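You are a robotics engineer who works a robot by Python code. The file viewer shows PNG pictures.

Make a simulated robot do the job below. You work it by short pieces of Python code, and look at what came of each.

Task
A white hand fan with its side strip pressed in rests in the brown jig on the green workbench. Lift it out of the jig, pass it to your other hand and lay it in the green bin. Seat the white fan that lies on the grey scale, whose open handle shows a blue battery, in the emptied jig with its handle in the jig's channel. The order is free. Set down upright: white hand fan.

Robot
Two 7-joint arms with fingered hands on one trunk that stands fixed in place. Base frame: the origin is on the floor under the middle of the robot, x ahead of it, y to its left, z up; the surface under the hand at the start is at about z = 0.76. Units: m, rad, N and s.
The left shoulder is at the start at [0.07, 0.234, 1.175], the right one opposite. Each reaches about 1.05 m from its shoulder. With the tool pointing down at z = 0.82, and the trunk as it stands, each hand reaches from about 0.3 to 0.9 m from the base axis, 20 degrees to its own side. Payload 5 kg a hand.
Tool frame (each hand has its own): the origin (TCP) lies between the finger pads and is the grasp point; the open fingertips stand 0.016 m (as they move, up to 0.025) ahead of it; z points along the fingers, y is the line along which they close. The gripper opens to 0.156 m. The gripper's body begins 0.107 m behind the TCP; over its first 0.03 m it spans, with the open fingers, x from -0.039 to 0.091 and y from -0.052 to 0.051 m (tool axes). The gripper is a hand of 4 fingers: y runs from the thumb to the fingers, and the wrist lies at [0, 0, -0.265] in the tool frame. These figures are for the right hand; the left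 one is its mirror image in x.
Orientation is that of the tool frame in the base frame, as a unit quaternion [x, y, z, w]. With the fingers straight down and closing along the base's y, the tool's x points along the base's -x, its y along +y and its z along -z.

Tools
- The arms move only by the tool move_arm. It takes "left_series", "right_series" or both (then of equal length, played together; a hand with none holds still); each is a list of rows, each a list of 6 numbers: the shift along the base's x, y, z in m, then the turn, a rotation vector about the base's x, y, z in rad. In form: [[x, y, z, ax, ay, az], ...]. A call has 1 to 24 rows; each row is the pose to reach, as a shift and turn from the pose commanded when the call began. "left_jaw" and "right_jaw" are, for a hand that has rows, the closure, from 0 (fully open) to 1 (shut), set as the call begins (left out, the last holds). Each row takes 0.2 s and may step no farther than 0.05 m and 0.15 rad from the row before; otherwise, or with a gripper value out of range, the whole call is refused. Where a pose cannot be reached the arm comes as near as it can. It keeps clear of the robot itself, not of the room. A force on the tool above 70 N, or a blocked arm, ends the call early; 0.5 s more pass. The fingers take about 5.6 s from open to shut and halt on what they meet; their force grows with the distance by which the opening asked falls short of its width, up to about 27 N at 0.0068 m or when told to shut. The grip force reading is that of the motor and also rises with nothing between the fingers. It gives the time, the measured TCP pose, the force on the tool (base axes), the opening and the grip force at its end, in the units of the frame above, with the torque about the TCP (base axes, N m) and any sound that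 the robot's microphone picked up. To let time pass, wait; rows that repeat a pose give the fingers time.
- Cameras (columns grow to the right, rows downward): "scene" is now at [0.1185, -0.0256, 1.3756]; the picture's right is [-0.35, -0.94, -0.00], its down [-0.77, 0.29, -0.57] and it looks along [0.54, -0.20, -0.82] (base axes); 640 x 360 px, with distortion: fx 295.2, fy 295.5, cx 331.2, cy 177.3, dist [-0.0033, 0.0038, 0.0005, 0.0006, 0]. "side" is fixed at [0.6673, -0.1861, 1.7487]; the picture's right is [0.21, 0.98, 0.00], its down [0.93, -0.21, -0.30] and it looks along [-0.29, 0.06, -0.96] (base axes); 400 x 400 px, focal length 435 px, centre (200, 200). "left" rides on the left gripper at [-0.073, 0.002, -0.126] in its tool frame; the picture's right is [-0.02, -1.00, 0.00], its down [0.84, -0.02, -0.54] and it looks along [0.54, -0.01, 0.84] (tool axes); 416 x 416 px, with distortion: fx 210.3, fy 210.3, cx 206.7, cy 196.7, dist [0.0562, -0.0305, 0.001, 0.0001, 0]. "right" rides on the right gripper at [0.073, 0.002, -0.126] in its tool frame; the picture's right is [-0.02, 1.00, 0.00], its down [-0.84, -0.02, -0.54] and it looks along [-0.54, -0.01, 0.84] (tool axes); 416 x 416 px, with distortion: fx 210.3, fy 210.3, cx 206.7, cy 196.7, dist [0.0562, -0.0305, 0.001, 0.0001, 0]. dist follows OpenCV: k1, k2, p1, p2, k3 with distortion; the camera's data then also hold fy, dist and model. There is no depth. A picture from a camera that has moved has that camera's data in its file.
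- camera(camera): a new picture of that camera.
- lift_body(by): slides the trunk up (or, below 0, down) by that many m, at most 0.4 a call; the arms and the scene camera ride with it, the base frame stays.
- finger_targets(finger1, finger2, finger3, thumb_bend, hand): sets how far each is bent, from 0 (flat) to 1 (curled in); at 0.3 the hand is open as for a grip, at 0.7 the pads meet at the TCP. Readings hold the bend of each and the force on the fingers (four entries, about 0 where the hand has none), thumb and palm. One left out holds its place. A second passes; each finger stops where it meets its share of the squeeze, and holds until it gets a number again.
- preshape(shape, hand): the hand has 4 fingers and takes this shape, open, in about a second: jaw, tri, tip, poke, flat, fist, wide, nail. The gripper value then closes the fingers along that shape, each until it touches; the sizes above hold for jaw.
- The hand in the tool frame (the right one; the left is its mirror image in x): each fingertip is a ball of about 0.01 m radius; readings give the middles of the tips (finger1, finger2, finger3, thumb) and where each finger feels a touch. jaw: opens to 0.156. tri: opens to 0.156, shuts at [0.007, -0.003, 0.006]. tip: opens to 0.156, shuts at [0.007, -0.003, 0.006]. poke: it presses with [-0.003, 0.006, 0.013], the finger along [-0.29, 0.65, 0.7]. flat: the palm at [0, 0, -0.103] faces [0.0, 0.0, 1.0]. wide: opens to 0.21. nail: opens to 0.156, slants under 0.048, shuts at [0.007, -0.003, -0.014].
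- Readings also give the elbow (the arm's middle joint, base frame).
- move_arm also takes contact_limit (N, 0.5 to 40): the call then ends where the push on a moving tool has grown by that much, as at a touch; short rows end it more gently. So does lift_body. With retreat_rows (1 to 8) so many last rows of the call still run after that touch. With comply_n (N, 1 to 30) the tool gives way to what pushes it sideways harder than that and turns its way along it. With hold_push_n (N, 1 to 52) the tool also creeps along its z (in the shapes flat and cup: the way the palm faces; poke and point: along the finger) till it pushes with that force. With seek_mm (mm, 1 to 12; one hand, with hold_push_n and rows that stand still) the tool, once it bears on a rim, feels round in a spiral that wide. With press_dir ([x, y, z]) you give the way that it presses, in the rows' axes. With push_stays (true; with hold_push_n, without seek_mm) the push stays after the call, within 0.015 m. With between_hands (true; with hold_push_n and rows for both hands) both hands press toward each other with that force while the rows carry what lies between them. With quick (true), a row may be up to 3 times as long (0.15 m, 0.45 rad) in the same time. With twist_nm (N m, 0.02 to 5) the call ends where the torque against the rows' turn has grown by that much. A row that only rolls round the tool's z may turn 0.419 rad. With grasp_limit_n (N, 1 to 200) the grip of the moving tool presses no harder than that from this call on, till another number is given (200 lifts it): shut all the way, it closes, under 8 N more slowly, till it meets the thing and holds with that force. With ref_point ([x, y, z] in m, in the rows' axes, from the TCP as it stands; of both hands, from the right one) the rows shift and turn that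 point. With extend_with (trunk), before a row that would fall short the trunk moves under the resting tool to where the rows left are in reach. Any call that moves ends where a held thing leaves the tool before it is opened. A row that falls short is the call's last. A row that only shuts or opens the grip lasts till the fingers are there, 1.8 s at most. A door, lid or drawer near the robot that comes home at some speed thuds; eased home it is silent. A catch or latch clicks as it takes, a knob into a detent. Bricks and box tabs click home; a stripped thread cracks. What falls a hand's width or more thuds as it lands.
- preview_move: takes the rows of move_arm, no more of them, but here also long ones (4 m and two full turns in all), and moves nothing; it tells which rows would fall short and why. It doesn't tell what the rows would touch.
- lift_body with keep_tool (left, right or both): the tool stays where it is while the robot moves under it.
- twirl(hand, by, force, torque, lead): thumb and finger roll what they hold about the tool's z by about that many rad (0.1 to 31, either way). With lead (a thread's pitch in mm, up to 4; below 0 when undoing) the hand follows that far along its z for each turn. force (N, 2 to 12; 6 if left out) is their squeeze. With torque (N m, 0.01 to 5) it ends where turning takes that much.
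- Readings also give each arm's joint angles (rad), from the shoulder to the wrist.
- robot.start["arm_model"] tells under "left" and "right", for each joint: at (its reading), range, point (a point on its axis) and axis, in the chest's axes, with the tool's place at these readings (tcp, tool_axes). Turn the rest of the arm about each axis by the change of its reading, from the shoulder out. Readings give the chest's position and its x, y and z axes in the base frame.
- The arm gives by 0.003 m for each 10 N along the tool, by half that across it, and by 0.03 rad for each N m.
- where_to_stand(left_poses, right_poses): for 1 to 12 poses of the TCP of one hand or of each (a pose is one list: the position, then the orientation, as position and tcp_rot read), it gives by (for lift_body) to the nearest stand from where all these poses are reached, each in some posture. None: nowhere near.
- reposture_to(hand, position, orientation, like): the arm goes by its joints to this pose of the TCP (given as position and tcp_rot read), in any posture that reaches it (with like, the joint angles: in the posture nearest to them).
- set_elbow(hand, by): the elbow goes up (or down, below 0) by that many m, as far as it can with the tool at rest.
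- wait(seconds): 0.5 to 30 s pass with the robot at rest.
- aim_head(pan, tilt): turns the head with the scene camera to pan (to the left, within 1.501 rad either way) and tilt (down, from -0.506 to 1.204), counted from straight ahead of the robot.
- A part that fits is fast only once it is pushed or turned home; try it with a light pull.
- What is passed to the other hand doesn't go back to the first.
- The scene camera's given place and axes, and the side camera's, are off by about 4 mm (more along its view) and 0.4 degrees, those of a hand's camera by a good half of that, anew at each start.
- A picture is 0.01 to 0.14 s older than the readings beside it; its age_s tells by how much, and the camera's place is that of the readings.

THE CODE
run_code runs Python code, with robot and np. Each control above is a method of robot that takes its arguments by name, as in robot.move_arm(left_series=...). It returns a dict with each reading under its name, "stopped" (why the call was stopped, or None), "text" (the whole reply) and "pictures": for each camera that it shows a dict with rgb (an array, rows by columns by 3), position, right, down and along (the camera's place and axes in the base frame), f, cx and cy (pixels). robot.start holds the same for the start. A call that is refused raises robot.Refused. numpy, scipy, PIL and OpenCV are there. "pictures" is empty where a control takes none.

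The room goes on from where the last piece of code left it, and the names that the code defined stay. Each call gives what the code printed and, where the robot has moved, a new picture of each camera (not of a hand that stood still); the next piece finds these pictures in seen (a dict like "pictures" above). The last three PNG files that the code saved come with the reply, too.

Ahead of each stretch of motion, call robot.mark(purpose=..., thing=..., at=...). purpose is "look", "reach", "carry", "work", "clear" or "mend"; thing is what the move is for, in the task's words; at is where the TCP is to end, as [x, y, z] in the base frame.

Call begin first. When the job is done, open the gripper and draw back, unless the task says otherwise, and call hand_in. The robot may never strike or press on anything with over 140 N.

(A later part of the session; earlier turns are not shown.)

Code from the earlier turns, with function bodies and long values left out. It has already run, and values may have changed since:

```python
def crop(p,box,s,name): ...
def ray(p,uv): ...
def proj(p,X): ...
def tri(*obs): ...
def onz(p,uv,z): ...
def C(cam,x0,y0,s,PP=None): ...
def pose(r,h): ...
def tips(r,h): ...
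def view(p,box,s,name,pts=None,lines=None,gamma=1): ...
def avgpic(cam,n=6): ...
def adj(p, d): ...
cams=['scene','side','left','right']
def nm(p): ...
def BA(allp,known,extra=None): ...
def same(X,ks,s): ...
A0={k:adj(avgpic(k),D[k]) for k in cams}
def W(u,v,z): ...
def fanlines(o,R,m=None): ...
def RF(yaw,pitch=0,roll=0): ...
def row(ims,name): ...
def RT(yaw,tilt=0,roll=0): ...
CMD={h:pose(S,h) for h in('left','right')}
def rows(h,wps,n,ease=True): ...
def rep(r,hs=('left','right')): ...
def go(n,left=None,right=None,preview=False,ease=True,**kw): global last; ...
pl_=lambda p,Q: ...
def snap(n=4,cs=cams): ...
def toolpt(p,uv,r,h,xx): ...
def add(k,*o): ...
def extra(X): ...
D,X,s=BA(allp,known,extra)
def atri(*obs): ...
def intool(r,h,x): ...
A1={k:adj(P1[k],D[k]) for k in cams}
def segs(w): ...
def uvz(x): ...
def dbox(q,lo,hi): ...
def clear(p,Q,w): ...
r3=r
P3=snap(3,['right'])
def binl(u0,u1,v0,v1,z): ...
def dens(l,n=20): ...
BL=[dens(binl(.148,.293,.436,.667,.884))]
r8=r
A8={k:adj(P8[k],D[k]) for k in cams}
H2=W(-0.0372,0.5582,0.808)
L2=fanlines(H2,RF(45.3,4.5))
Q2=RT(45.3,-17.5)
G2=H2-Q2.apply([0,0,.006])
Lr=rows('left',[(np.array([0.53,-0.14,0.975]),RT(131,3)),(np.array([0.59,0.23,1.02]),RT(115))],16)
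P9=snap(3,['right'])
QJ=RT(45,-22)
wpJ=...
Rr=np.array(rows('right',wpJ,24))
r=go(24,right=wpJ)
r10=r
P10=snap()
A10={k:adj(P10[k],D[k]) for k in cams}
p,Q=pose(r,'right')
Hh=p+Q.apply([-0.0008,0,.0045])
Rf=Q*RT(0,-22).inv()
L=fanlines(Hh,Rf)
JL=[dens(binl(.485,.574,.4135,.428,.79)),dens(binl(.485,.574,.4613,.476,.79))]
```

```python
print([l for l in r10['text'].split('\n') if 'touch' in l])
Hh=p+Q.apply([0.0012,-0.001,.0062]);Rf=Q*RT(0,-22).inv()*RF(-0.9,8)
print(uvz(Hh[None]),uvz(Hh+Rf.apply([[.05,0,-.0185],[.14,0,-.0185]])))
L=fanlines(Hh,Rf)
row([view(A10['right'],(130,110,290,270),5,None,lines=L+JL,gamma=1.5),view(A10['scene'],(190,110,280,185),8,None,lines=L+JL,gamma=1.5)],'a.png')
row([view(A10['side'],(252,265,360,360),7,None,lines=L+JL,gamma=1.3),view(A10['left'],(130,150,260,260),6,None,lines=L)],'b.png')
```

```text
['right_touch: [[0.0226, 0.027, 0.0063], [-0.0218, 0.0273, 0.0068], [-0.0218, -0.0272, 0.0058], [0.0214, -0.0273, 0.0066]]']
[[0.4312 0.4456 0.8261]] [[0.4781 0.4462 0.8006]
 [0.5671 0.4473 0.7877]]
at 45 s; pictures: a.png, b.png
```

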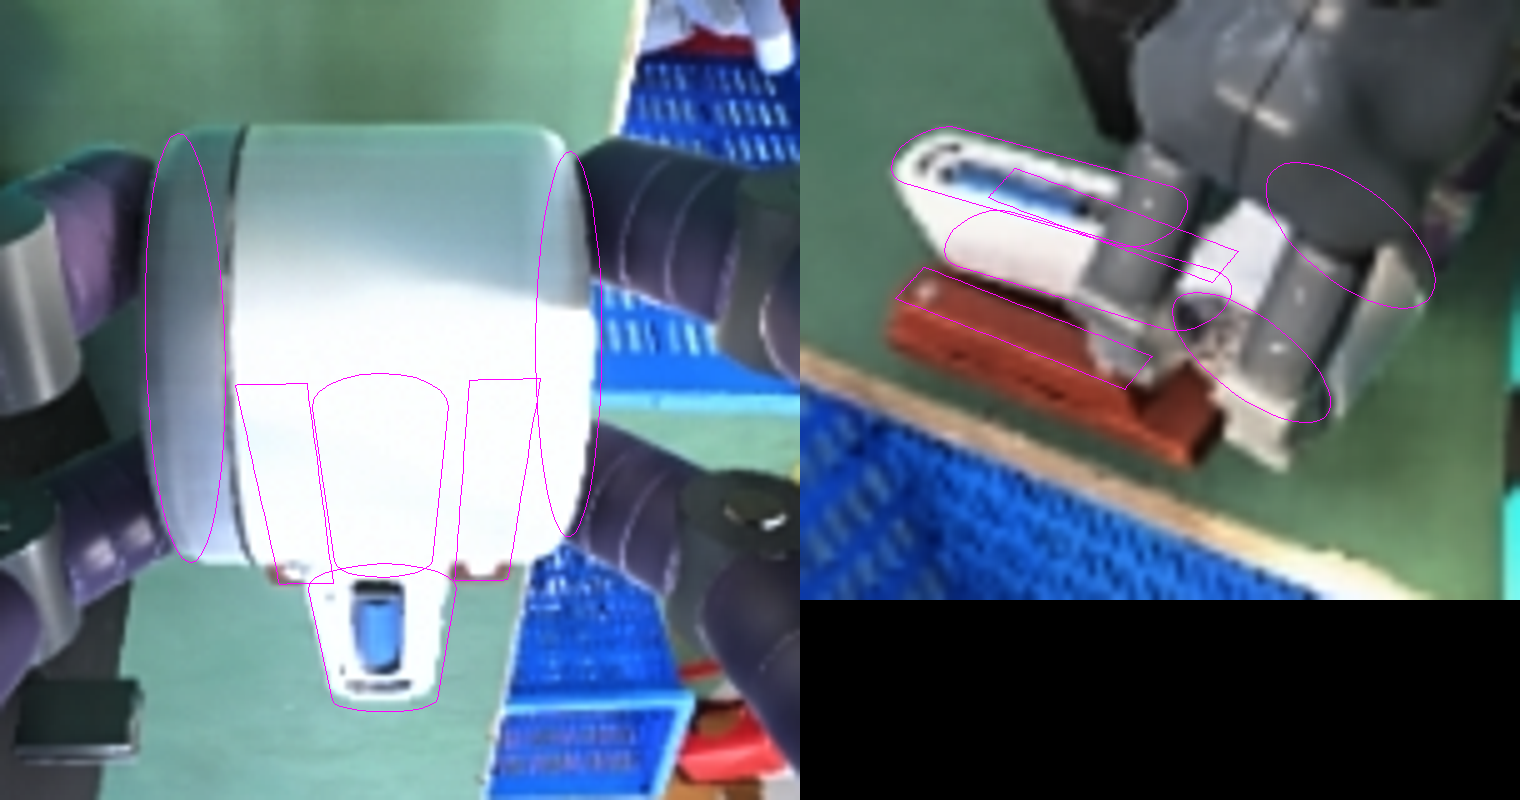

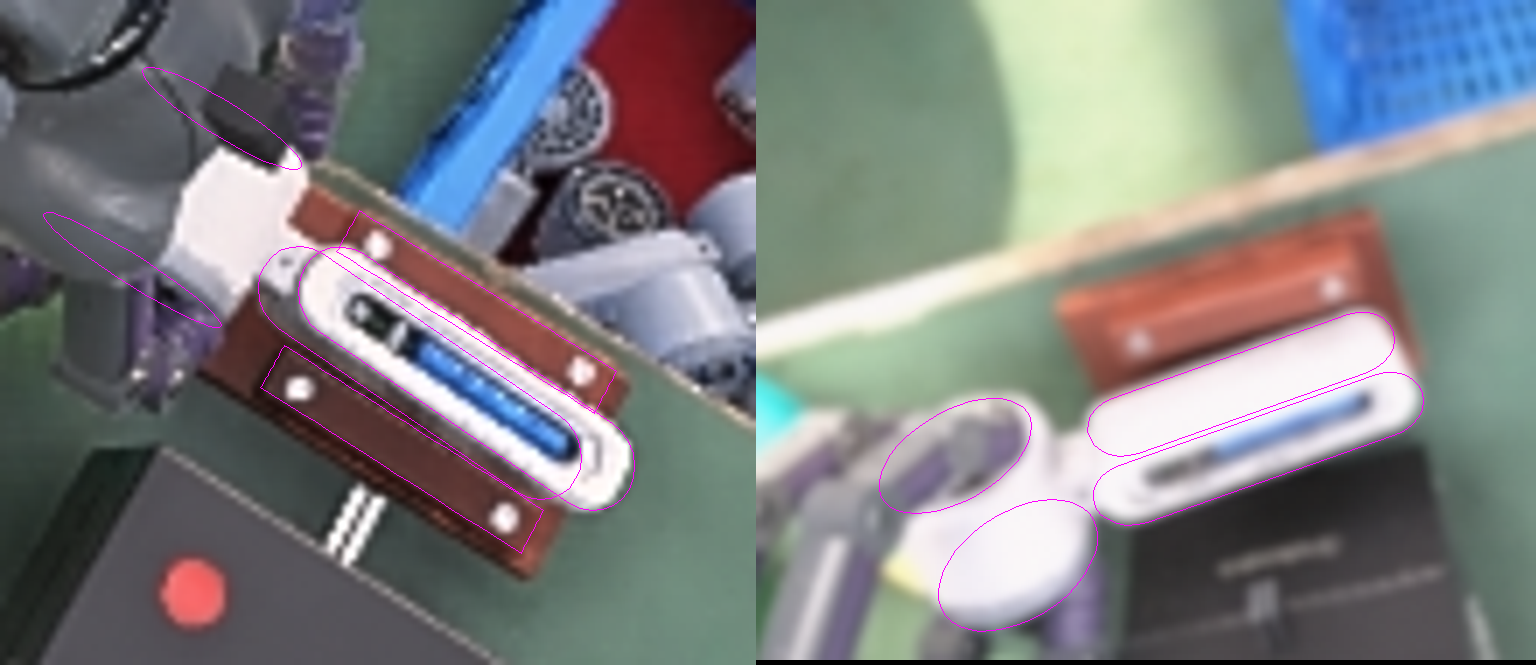

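```python
row([view(A8['scene'],(285,125,425,215),5,None,lines=BL),view(A10['scene'],(285,125,425,215),5,None,lines=BL)],'c.png')
CMD['right']=pose(r10,'right')
off=np.array([0.0012,-0.001,.0062]);QS=RT(46.0,-22)
def tcp(u,v,z): return W(u,v,z)-QS.apply(off)
robot.mark(purpose='carry',thing='white fan with the blue battery, into the channel of the brown jig',at=tcp(0.439,0.4445,0.795).tolist())
r=go(10,right=[(tcp(0.4375,0.4445,0.822),QS),(tcp(0.441,0.4445,0.812),QS),(tcp(0.439,0.4445,0.7955),QS)],contact_limit=7,ease=False)
print([l for l in r['text'].split('\n') if 'touch' in l])
r11=r;P11=snap();A11={k:adj(P11[k],D[k]) for k in cams}
p,Q=pose(r,'right');Hh=p+Q.apply(off);print(uvz(Hh[None]))
L=fanlines(Hh,RF(45))
row([view(A11['right'],(130,110,290,290),5,None,lines=L+JL,gamma=1.5),view(A11['scene'],(190,110,280,185),8,None,lines=L,gamma=1.5)],'a.png')
row([view(A11['side'],(252,265,360,360),7,None,lines=L+JL,gamma=1.3),view(A11['left'],(130,150,260,260),6,None,lines=L)],'b.png')
```

```text
t 47.4 stopped None []
left [0.5879 0.2312 1.0215] uv 0.5792 0.2522 ypr [114.59   0.06   0.1 ] F [-0.1, -0.6, 0.4] T [-0.01, -0.02, -0.03] w 0.1557 g 0.2 [0.0, 0.1, 0.1, 0.1, 0.1, 0.1]
   tips [[-0.0218, 0.0882, 0.0058], [0.022, 0.0886, 0.006], [0.0221, -0.0885, 0.0065], [-0.0215, -0.0869, 0.0071]] q [1.534, 0.993, -1.278, 1.66, -1.566, 1.834, 1.093] elbow [0.289, 0.5089, 1.1747]
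right [ 0.6215 -0.006   0.807 ] uv 0.4352 0.4437 ypr [ 46.1  -23.74  -0.2 ] F [0.5, 0.0, 3.5] T [0.5, -0.49, -0.04] w 0.0497 g 18.0 [14.5, 19.1, 19.3, 0.0, 14.7, 0.1]
   tips [[0.0225, 0.034, 0.0056], [-0.0218, 0.033, 0.0049], [-0.0221, -0.0332, 0.005], [0.0219, -0.0329, 0.0052]] q [0.785, 0.616, -0.894, 1.737, -2.183, 1.377, 1.6] elbow [0.2958, -0.4176, 0.9766]
['right_touch: [[0.0216, 0.028, 0.0065], [-0.0216, 0.0273, 0.0044], [-0.0209, -0.0266, 0.0056], [0.0221, -0.026, 0.0059]]']
[[0.4366 0.4447 0.8008]]
at 47 s; pictures: scene, right, side, c.png, a.png, b.png
```

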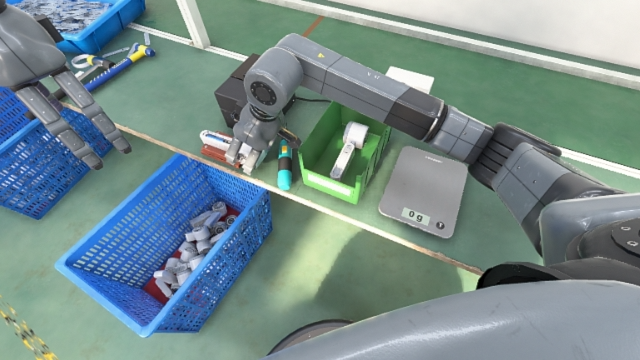

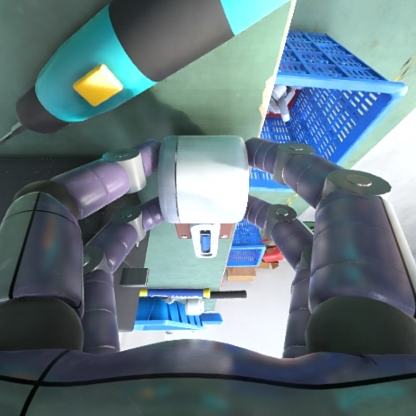

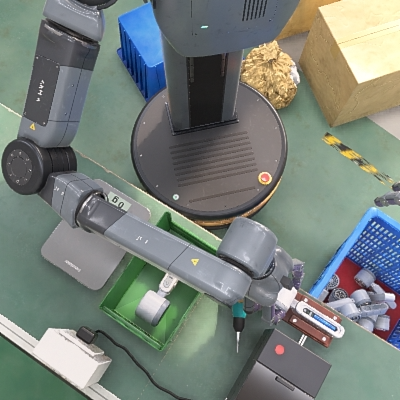

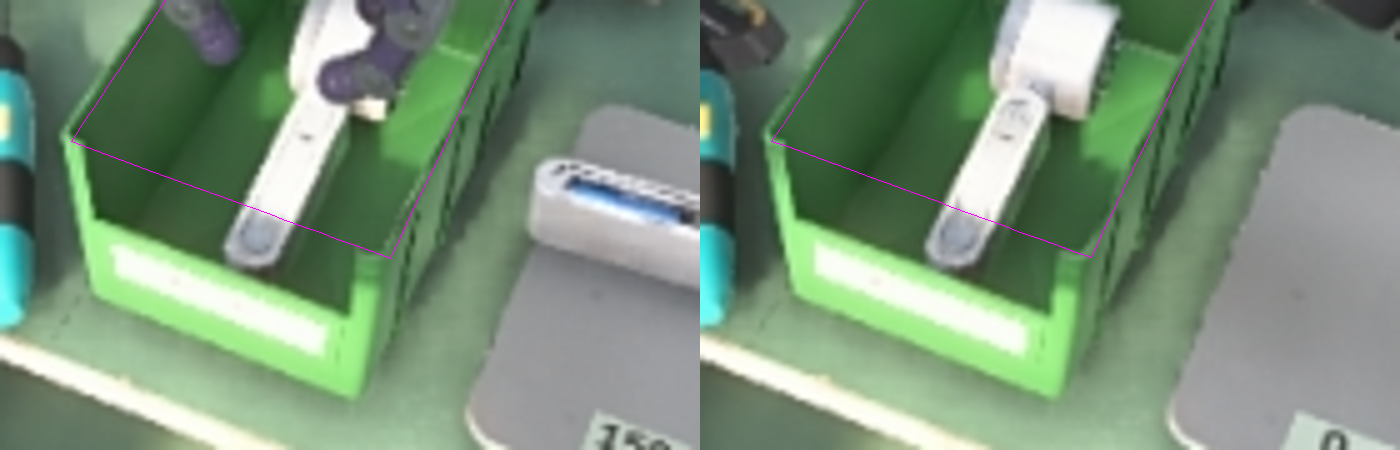

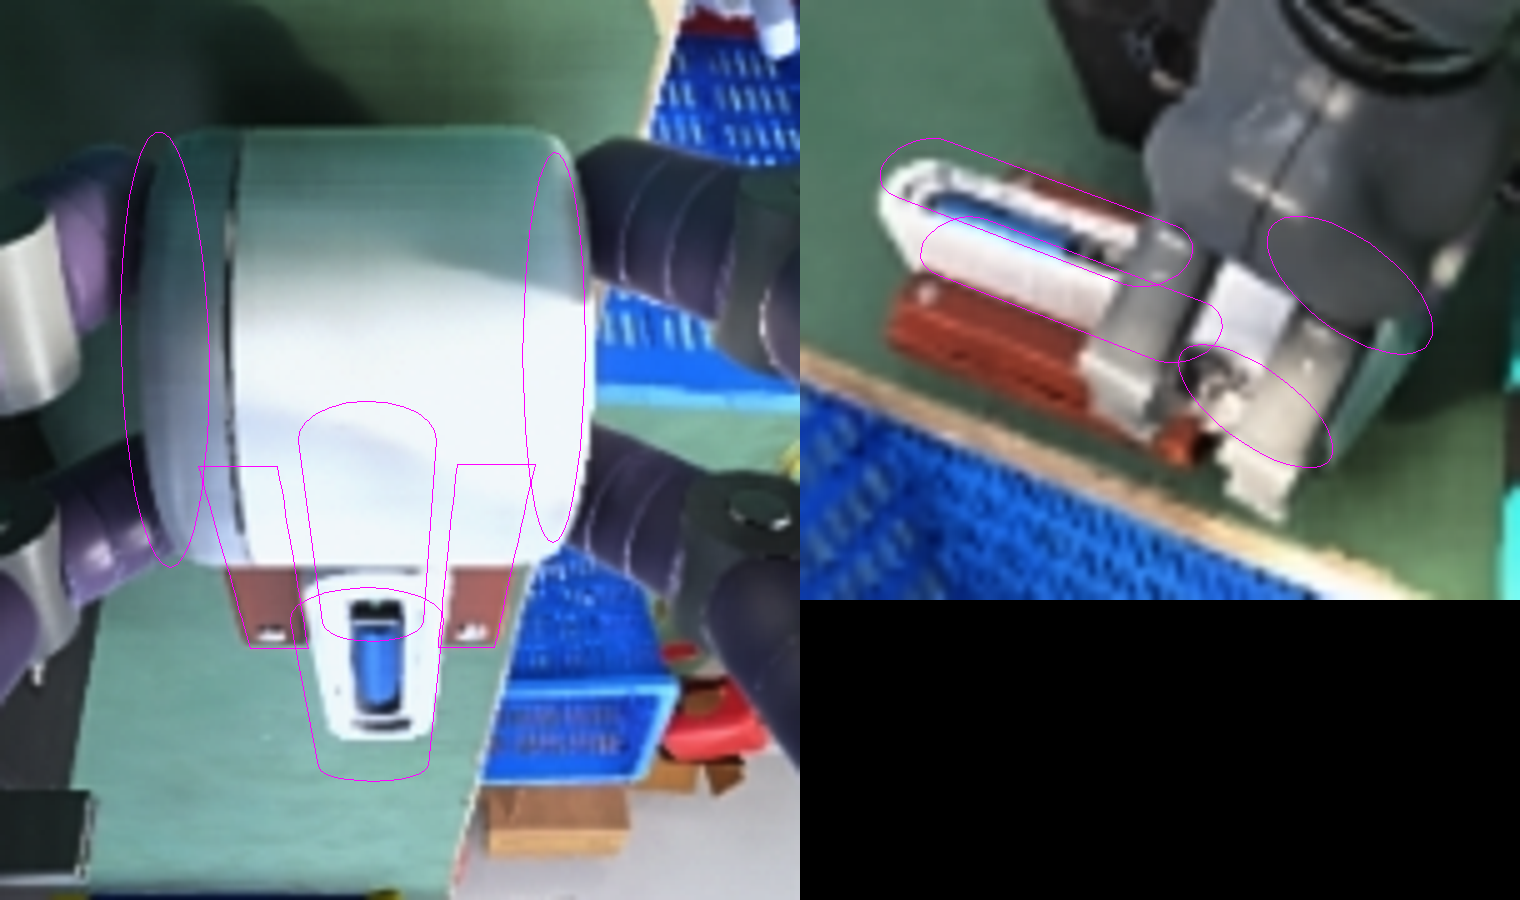

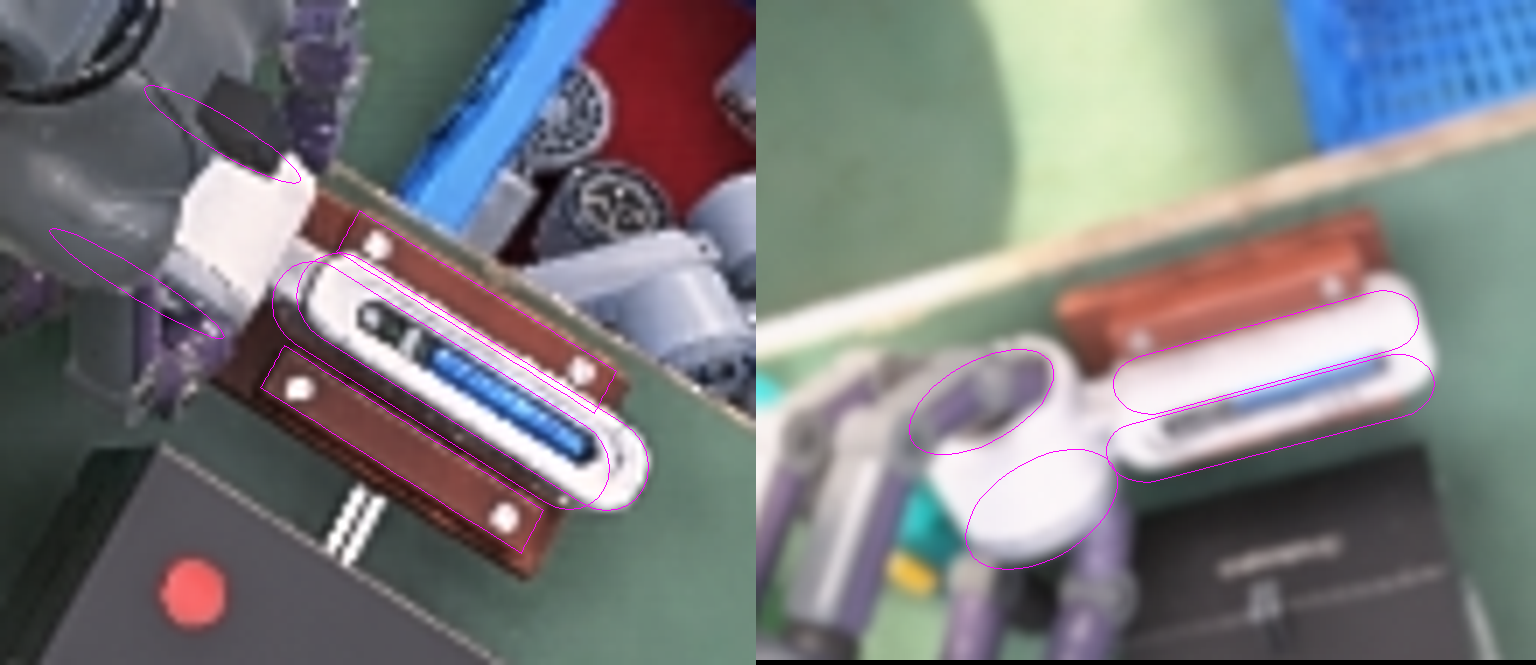

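```python
r=go(4,right=[(tcp(0.4395,0.445,0.7945),QS)],right_jaw=1.0,grasp_limit_n=5)
print([l for l in r['text'].split('\n') if 'touch' in l])
r12=r;P12=snap(3);A12={k:adj(P12[k],D[k]) for k in cams}
p,Q=pose(r,'right');Hh=p+Q.apply(off);print(uvz(Hh[None]))
L=fanlines(Hh,RF(45))
row([view(A12['right'],(130,110,290,290),5,None,lines=L+JL,gamma=1.5),view(A12['scene'],(190,110,280,185),8,None,lines=L,gamma=1.5)],'a.png')
```

```text
t 48.6 stopped None []
left [0.5881 0.2312 1.0215] uv 0.5793 0.2524 ypr [114.59   0.06   0.1 ] F [0.1, 0.0, -0.9] T [-0.01, -0.02, -0.04] w 0.1557 g 0.1 [0.0, 0.0, 0.0, 0.0, 0.0, 0.0]
   tips [[-0.0218, 0.0882, 0.0058], [0.022, 0.0886, 0.006], [0.0221, -0.0885, 0.0065], [-0.0215, -0.0869, 0.0071]] q [1.534, 0.993, -1.278, 1.66, -1.566, 1.834, 1.093] elbow [0.289, 0.5089, 1.1747]
right [ 0.6231 -0.0047  0.8035] uv 0.4373 0.4439 ypr [ 46.18 -22.71  -0.28] F [-0.4, -0.9, 0.8] T [0.21, -0.18, 0.02] w 0.0505 g 5.5 [4.8, 5.4, 5.3, 0.0, 4.8, 0.1]
   tips [[0.0214, 0.0346, 0.0062], [-0.0227, 0.034, 0.0062], [-0.0218, -0.0352, 0.0065], [0.0221, -0.0337, 0.0058]] q [0.791, 0.609, -0.899, 1.723, -2.183, 1.389, 1.595] elbow [0.2987, -0.4132, 0.9763]
['right_touch: [[0.0214, 0.0268, 0.0052], [-0.022, 0.0277, 0.006], [-0.0215, -0.0273, 0.006], [0.0219, -0.0271, 0.0058]]']
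[[0.4386 0.4449 0.7973]]
at 49 s; pictures: scene, right, side, a.png
```

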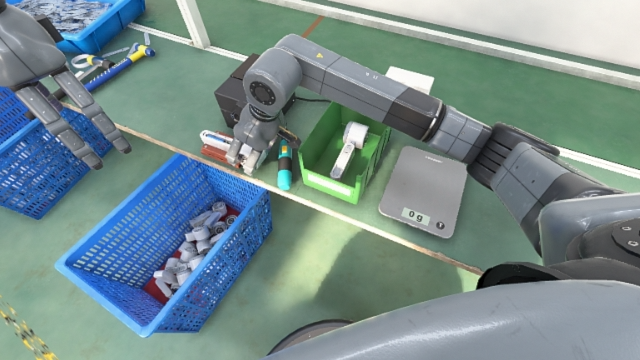

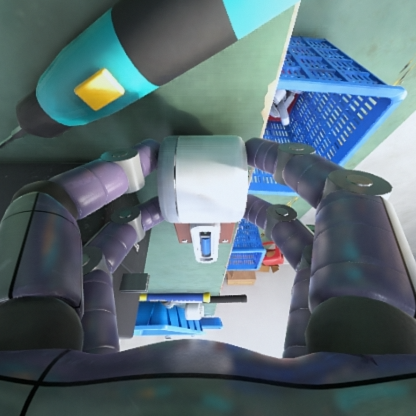

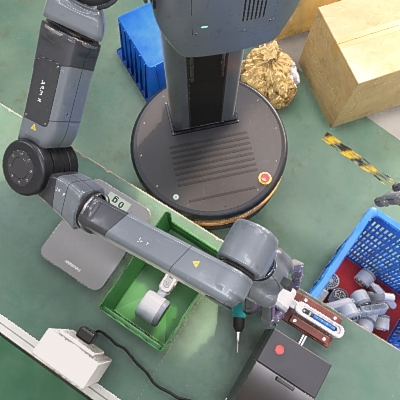

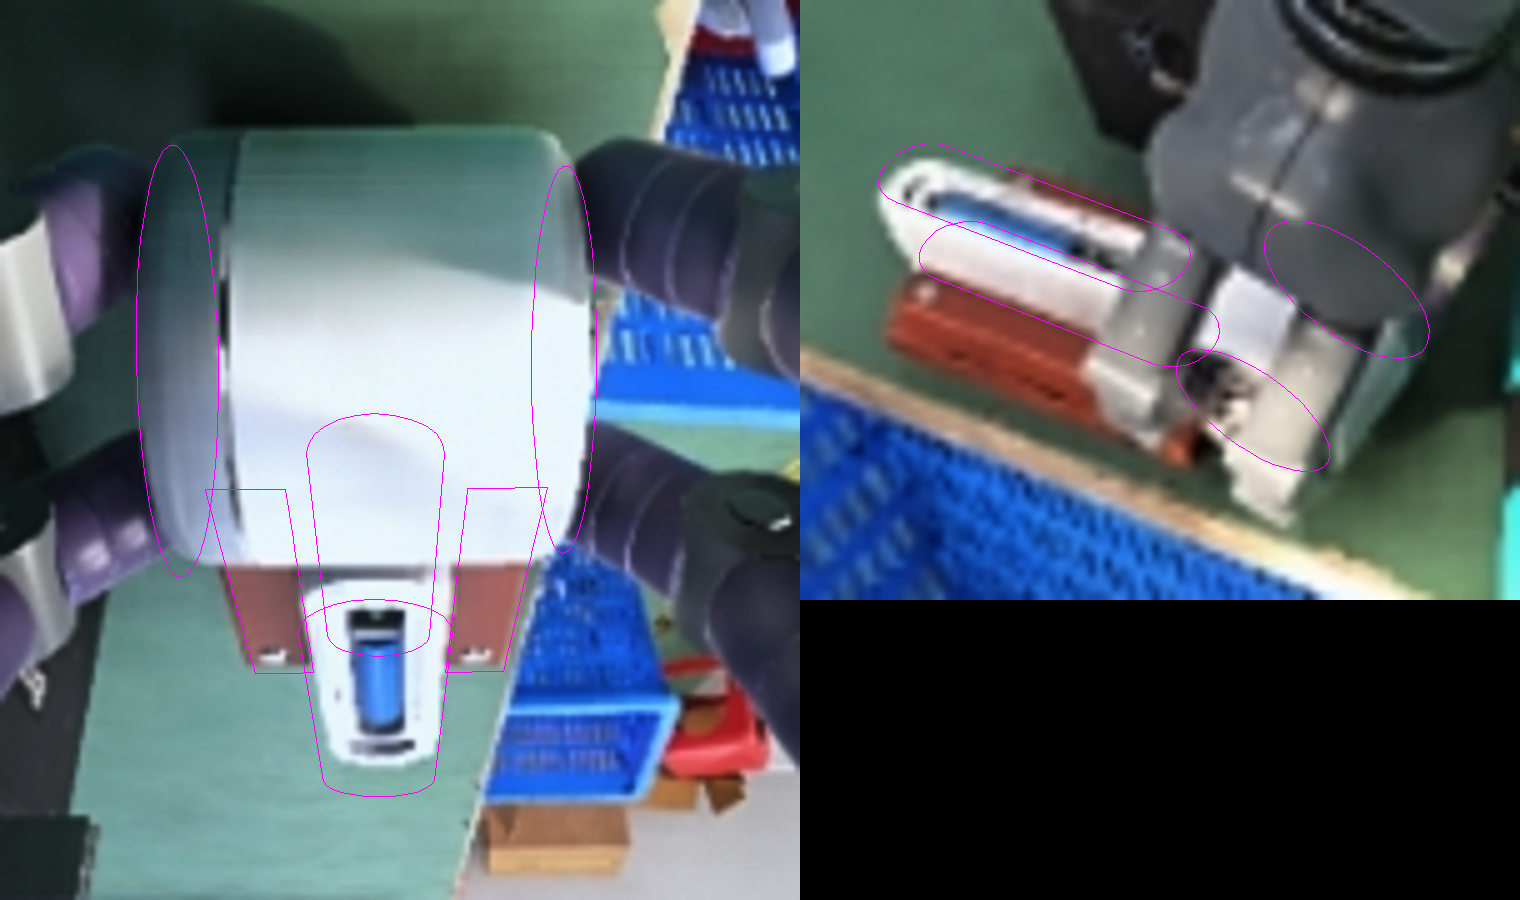

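```python
pS,_=CMD['right'];up=pS+W(-0.04,-0.002,0.125)
robot.mark(purpose='clear',thing='white fan seated in the brown jig',at=up.tolist())
r=go(3,right=[(pS,QS)],right_jaw=0.612)
print([l for l in r['text'].split('\n') if 'touch' in l])
if max(r['right_finger forces'])<1.0:
    r=go(8,right=[(pS+W(-0.007,0,0.035),QS),(up,QS)])
r13=r;P13=snap();A13={k:adj(P13[k],D[k]) for k in cams}
L=fanlines(W(0.439,0.4447,0.795),RF(45))
row([view(A1['right'],(140,80,280,230),5,None,lines=JL,gamma=1.5),view(A13['right'],(140,80,280,230),5,None,lines=L+JL,gamma=1.5)],'a.png')
row([view(A0['scene'],(190,110,280,185),8,None,gamma=1.3),view(A13['scene'],(190,110,280,185),8,None,gamma=1.3)],'b.png')
row([view(A1['side'],(252,265,360,360),7,None,gamma=1.3),view(A13['side'],(252,265,360,360),7,None,gamma=1.3)],'c.png')
```

```text
t 49.9 stopped None []
left [0.5882 0.2312 1.0214] uv 0.5794 0.2524 ypr [114.59   0.06   0.1 ] F [0.2, 0.7, -0.1] T [0.03, 0.02, -0.03] w 0.1557 g 0.0 [0.0, 0.0, 0.0, 0.0, 0.1, 0.0]
   tips [[-0.0218, 0.0882, 0.0058], [0.022, 0.0886, 0.006], [0.0221, -0.0885, 0.0065], [-0.0215, -0.0869, 0.0071]] q [1.534, 0.993, -1.278, 1.66, -1.566, 1.834, 1.093] elbow [0.289, 0.5089, 1.1747]
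right [ 0.6225 -0.005   0.8024] uv 0.4366 0.4437 ypr [ 46.22 -22.22  -0.21] F [-0.5, -0.3, -0.8] T [-0.03, -0.02, 0.02] w 0.0596 g 0.0 [0.0, 0.1, 0.1, 0.0, 0.0, 0.1]
   tips [[0.0212, 0.0402, 0.0057], [-0.0221, 0.0392, 0.006], [-0.0231, -0.0395, 0.0061], [0.022, -0.04, 0.0057]] q [0.794, 0.606, -0.902, 1.717, -2.183, 1.395, 1.595] elbow [0.3037, -0.4116, 0.9781]
[]
t 51.9 stopped None []
left [0.5881 0.2312 1.0214] uv 0.5793 0.2524 ypr [114.59   0.06   0.1 ] F [0.0, 0.2, -0.6] T [0.02, -0.01, 0.0] w 0.1557 g 0.0 [0.1, 0.0, 0.0, 0.0, 0.1, 0.0]
   tips [[-0.0218, 0.0882, 0.0058], [0.022, 0.0886, 0.006], [0.0221, -0.0885, 0.0065], [-0.0215, -0.0869, 0.0071]] q [1.534, 0.993, -1.278, 1.66, -1.566, 1.834, 1.093] elbow [0.289, 0.5089, 1.1747]
right [ 0.5924 -0.0307  0.9295] uv 0.3972 0.4406 ypr [ 46.02 -22.44  -0.26] F [-1.0, -0.8, 0.1] T [0.02, 0.0, 0.03] w 0.0596 g 0.0 [0.0, 0.0, 0.0, 0.1, 0.0, 0.0]
   tips [[0.0212, 0.0402, 0.0057], [-0.0221, 0.0392, 0.006], [-0.0231, -0.0395, 0.0061], [0.022, -0.04, 0.0057]] q [0.904, 0.679, -0.792, 1.883, -2.037, 1.604, 1.667] elbow [0.31, -0.4378, 1.0139]
at 52 s; pictures: scene, right, side, a.png, b.png, c.png
```

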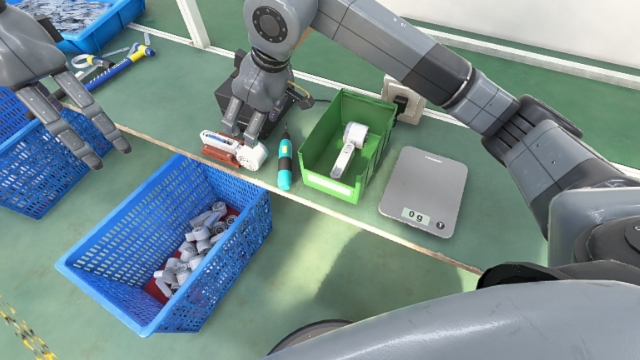

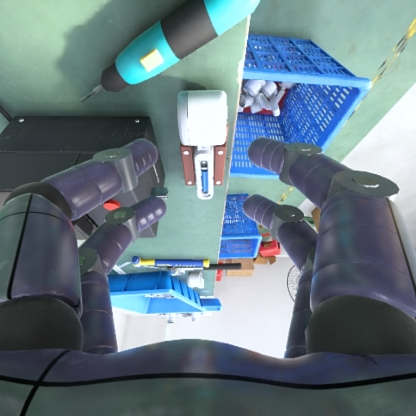

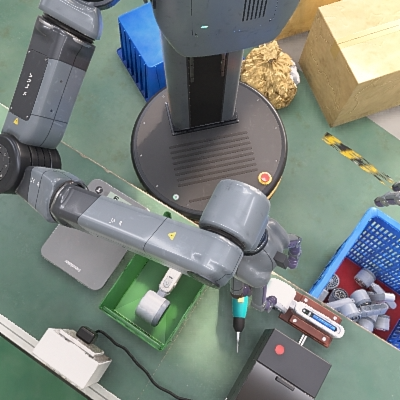

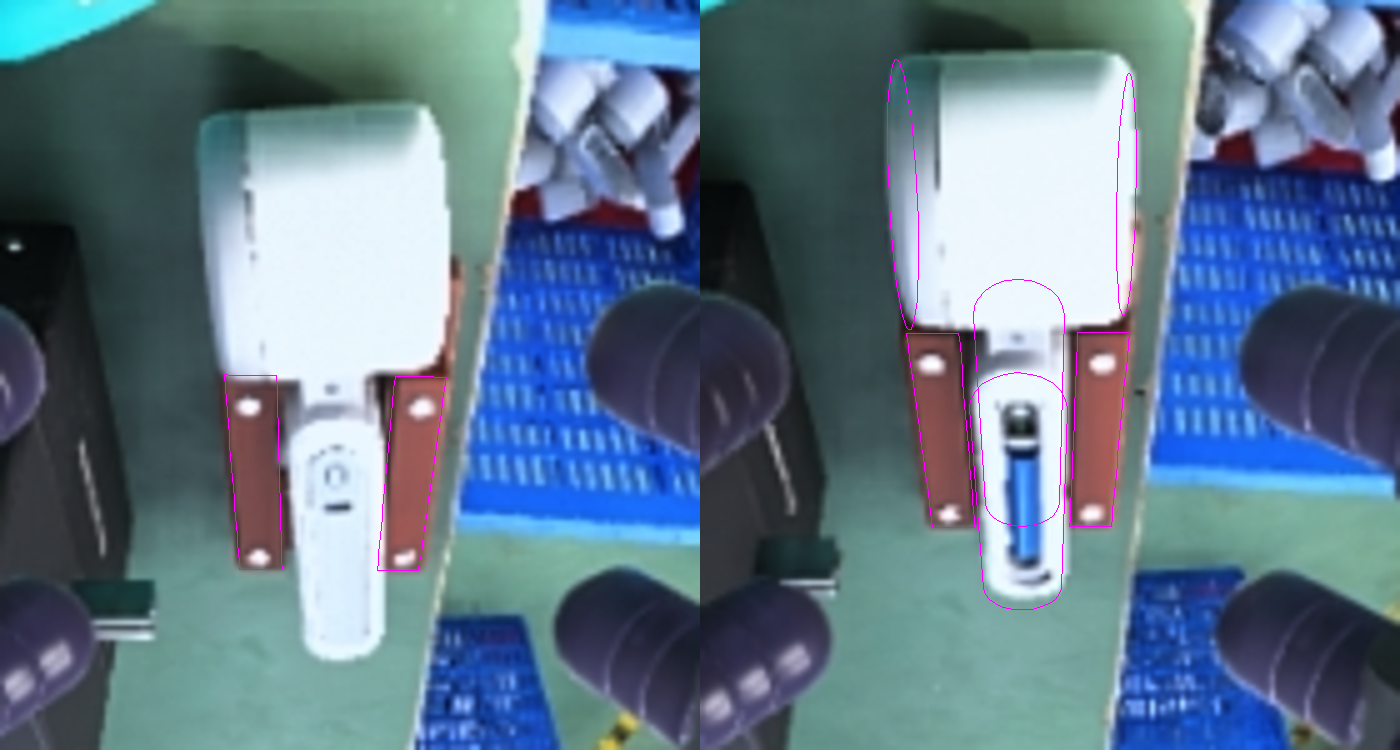

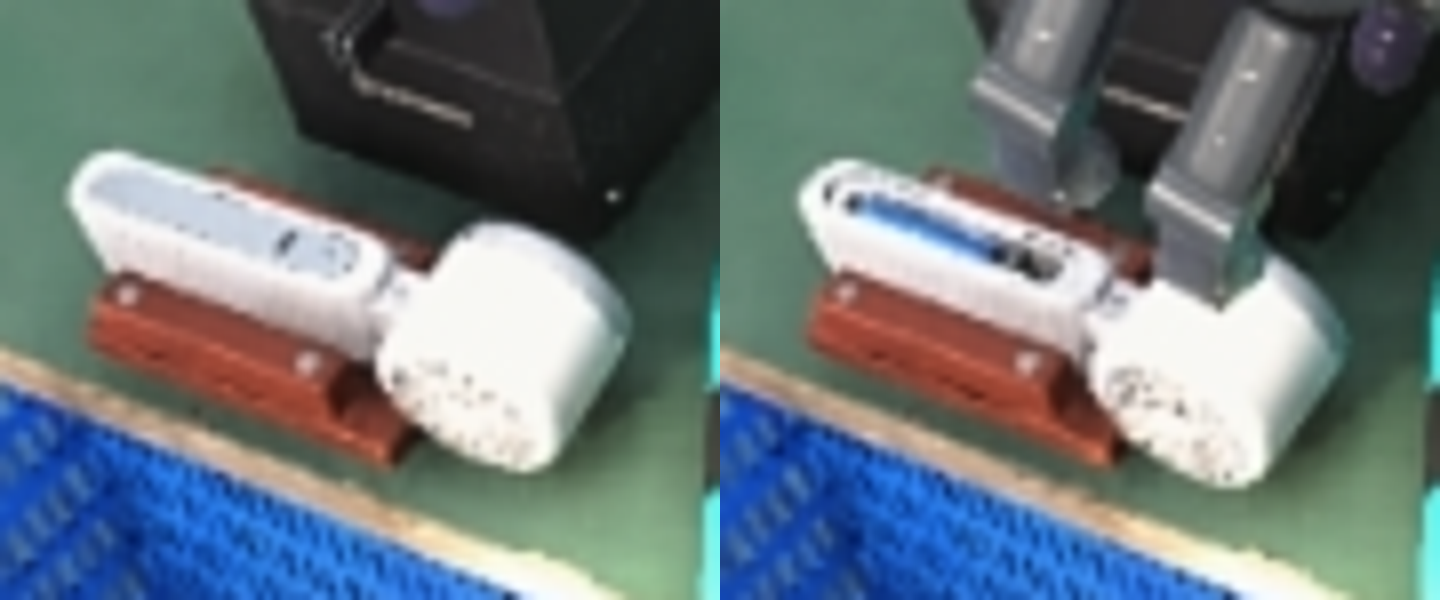

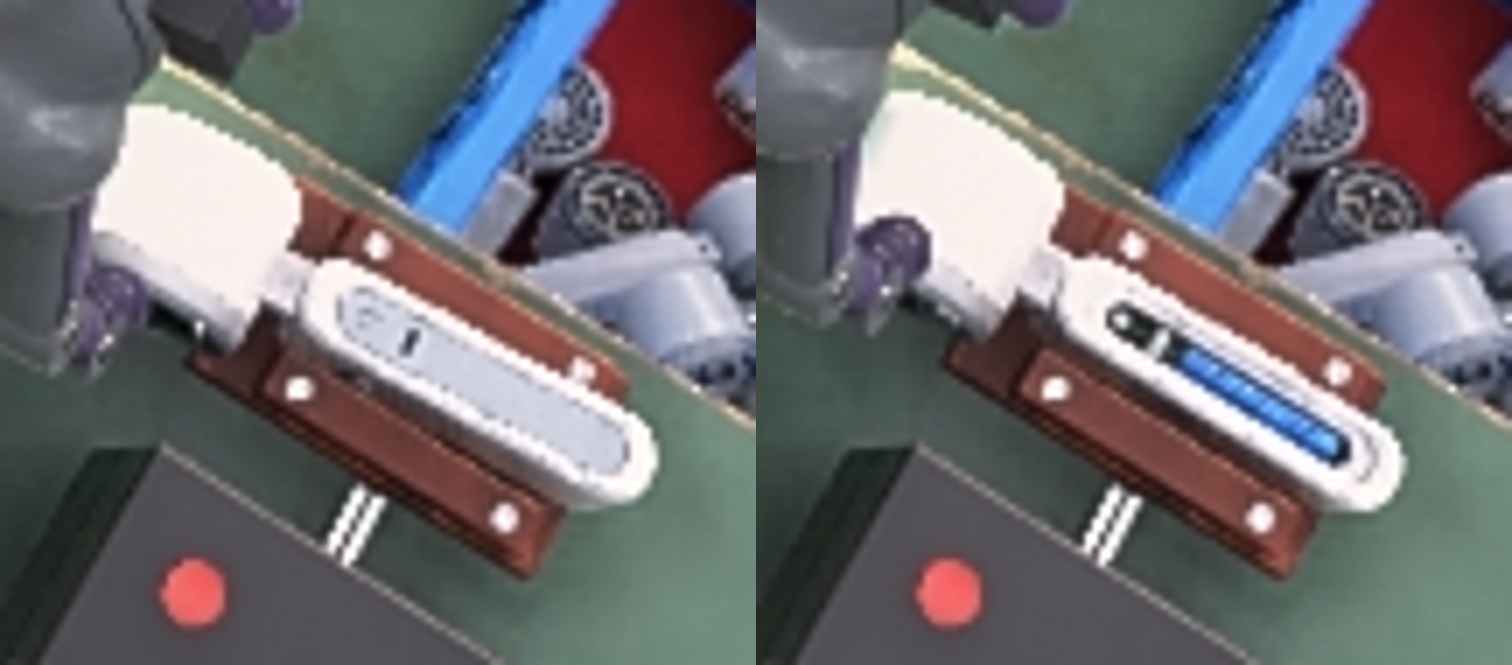

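```python
CMD['right']=pose(r13,'right')
end=np.array([0.54,-0.20,1.02])
robot.mark(purpose='clear',thing='white fan seated in the brown jig',at=end.tolist())
r=go(12,right=[(np.array([0.575,-0.08,0.985]),RT(43,-18)),(end,RT(35,-10))],right_jaw=0.0,grasp_limit_n=200)
P14=snap(3,['scene','side'])
row([view(P14['scene'],(180,40,480,250),3,None),view(P14['side'],(30,170,370,380),2.5,None)],'a.png')
```

```text
t 54.8 stopped None []
left [0.5883 0.2311 1.0213] uv 0.5794 0.2526 ypr [114.59   0.06   0.1 ] F [0.5, 0.9, -0.5] T [-0.02, -0.01, 0.03] w 0.1557 g 0.1 [0.0, 0.1, 0.1, 0.0, 0.0, 0.1]
   tips [[-0.0218, 0.0882, 0.0058], [0.022, 0.0886, 0.006], [0.0221, -0.0885, 0.0065], [-0.0215, -0.0869, 0.0071]] q [1.532, 0.993, -1.279, 1.66, -1.567, 1.833, 1.093] elbow [0.2884, 0.5123, 1.1768]
right [ 0.5418 -0.2015  1.0182] uv 0.2406 0.5256 ypr [ 34.76 -10.     0.48] F [0.4, -0.8, -0.9] T [0.01, 0.06, 0.02] w 0.1547 g 0.0 [0.0, 0.0, 0.0, 0.1, 0.0, 0.1]
   tips [[0.022, 0.088, 0.0053], [-0.022, 0.0864, 0.0057], [-0.0217, -0.088, 0.0073], [0.0214, -0.088, 0.0058]] q [1.115, 1.051, -0.799, 1.943, -1.682, 1.819, 1.74] elbow [0.258, -0.5285, 1.1096]
at 55 s; pictures: scene, right, side, a.png
```

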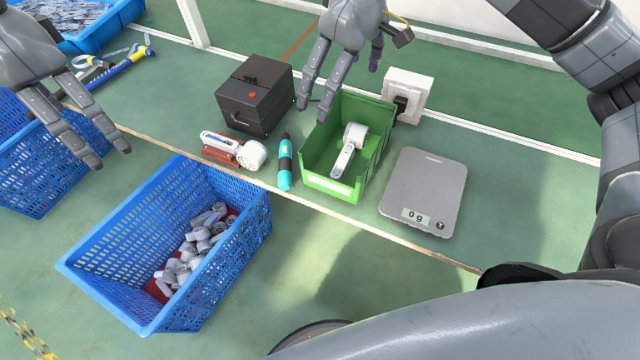

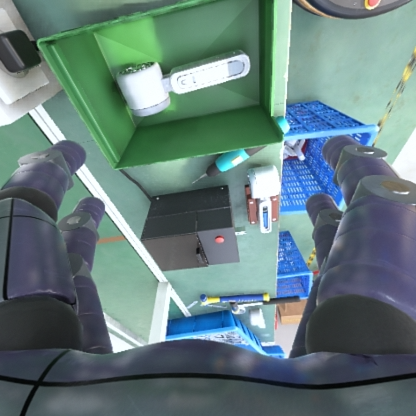

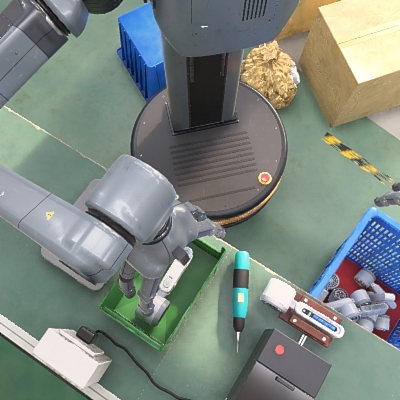

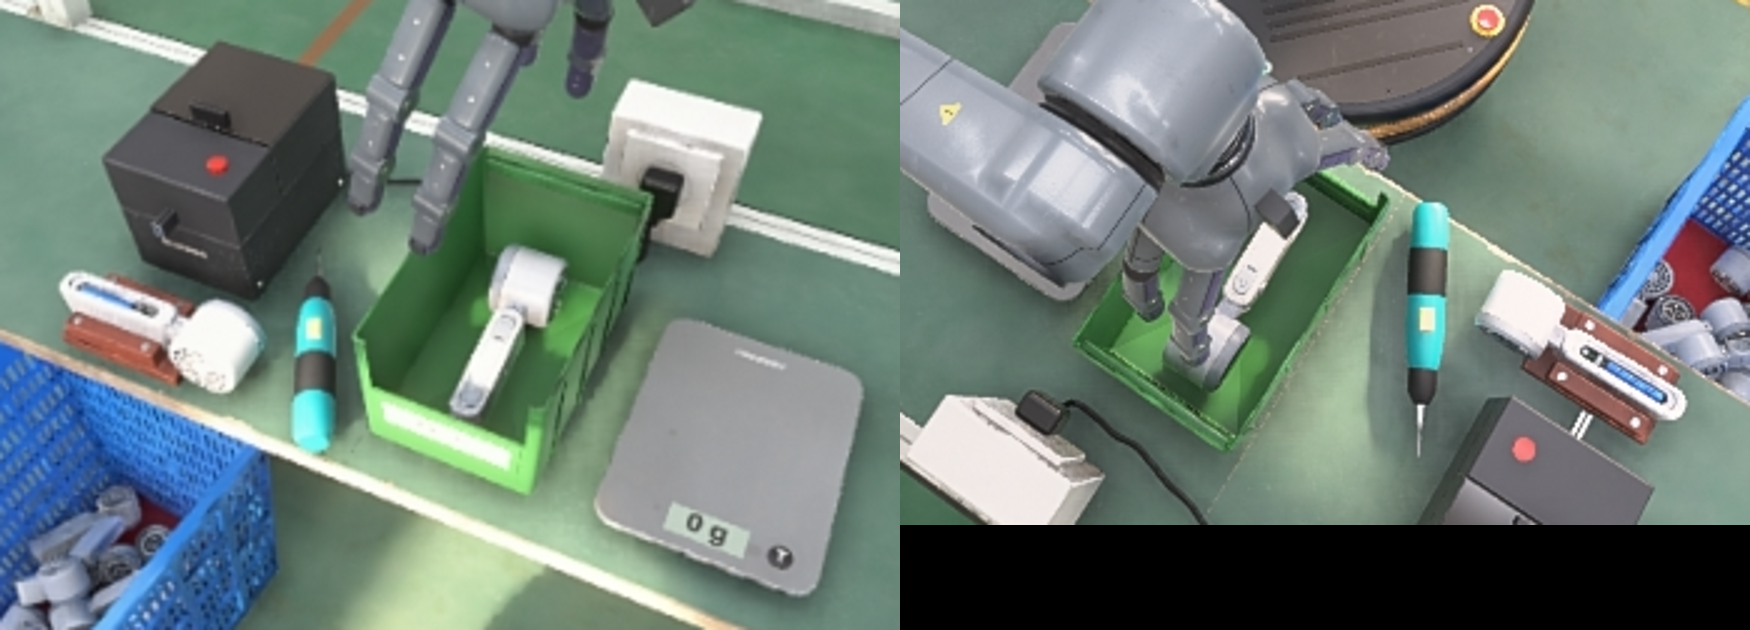

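Request:
hand_in()

```text
Handed in.
```

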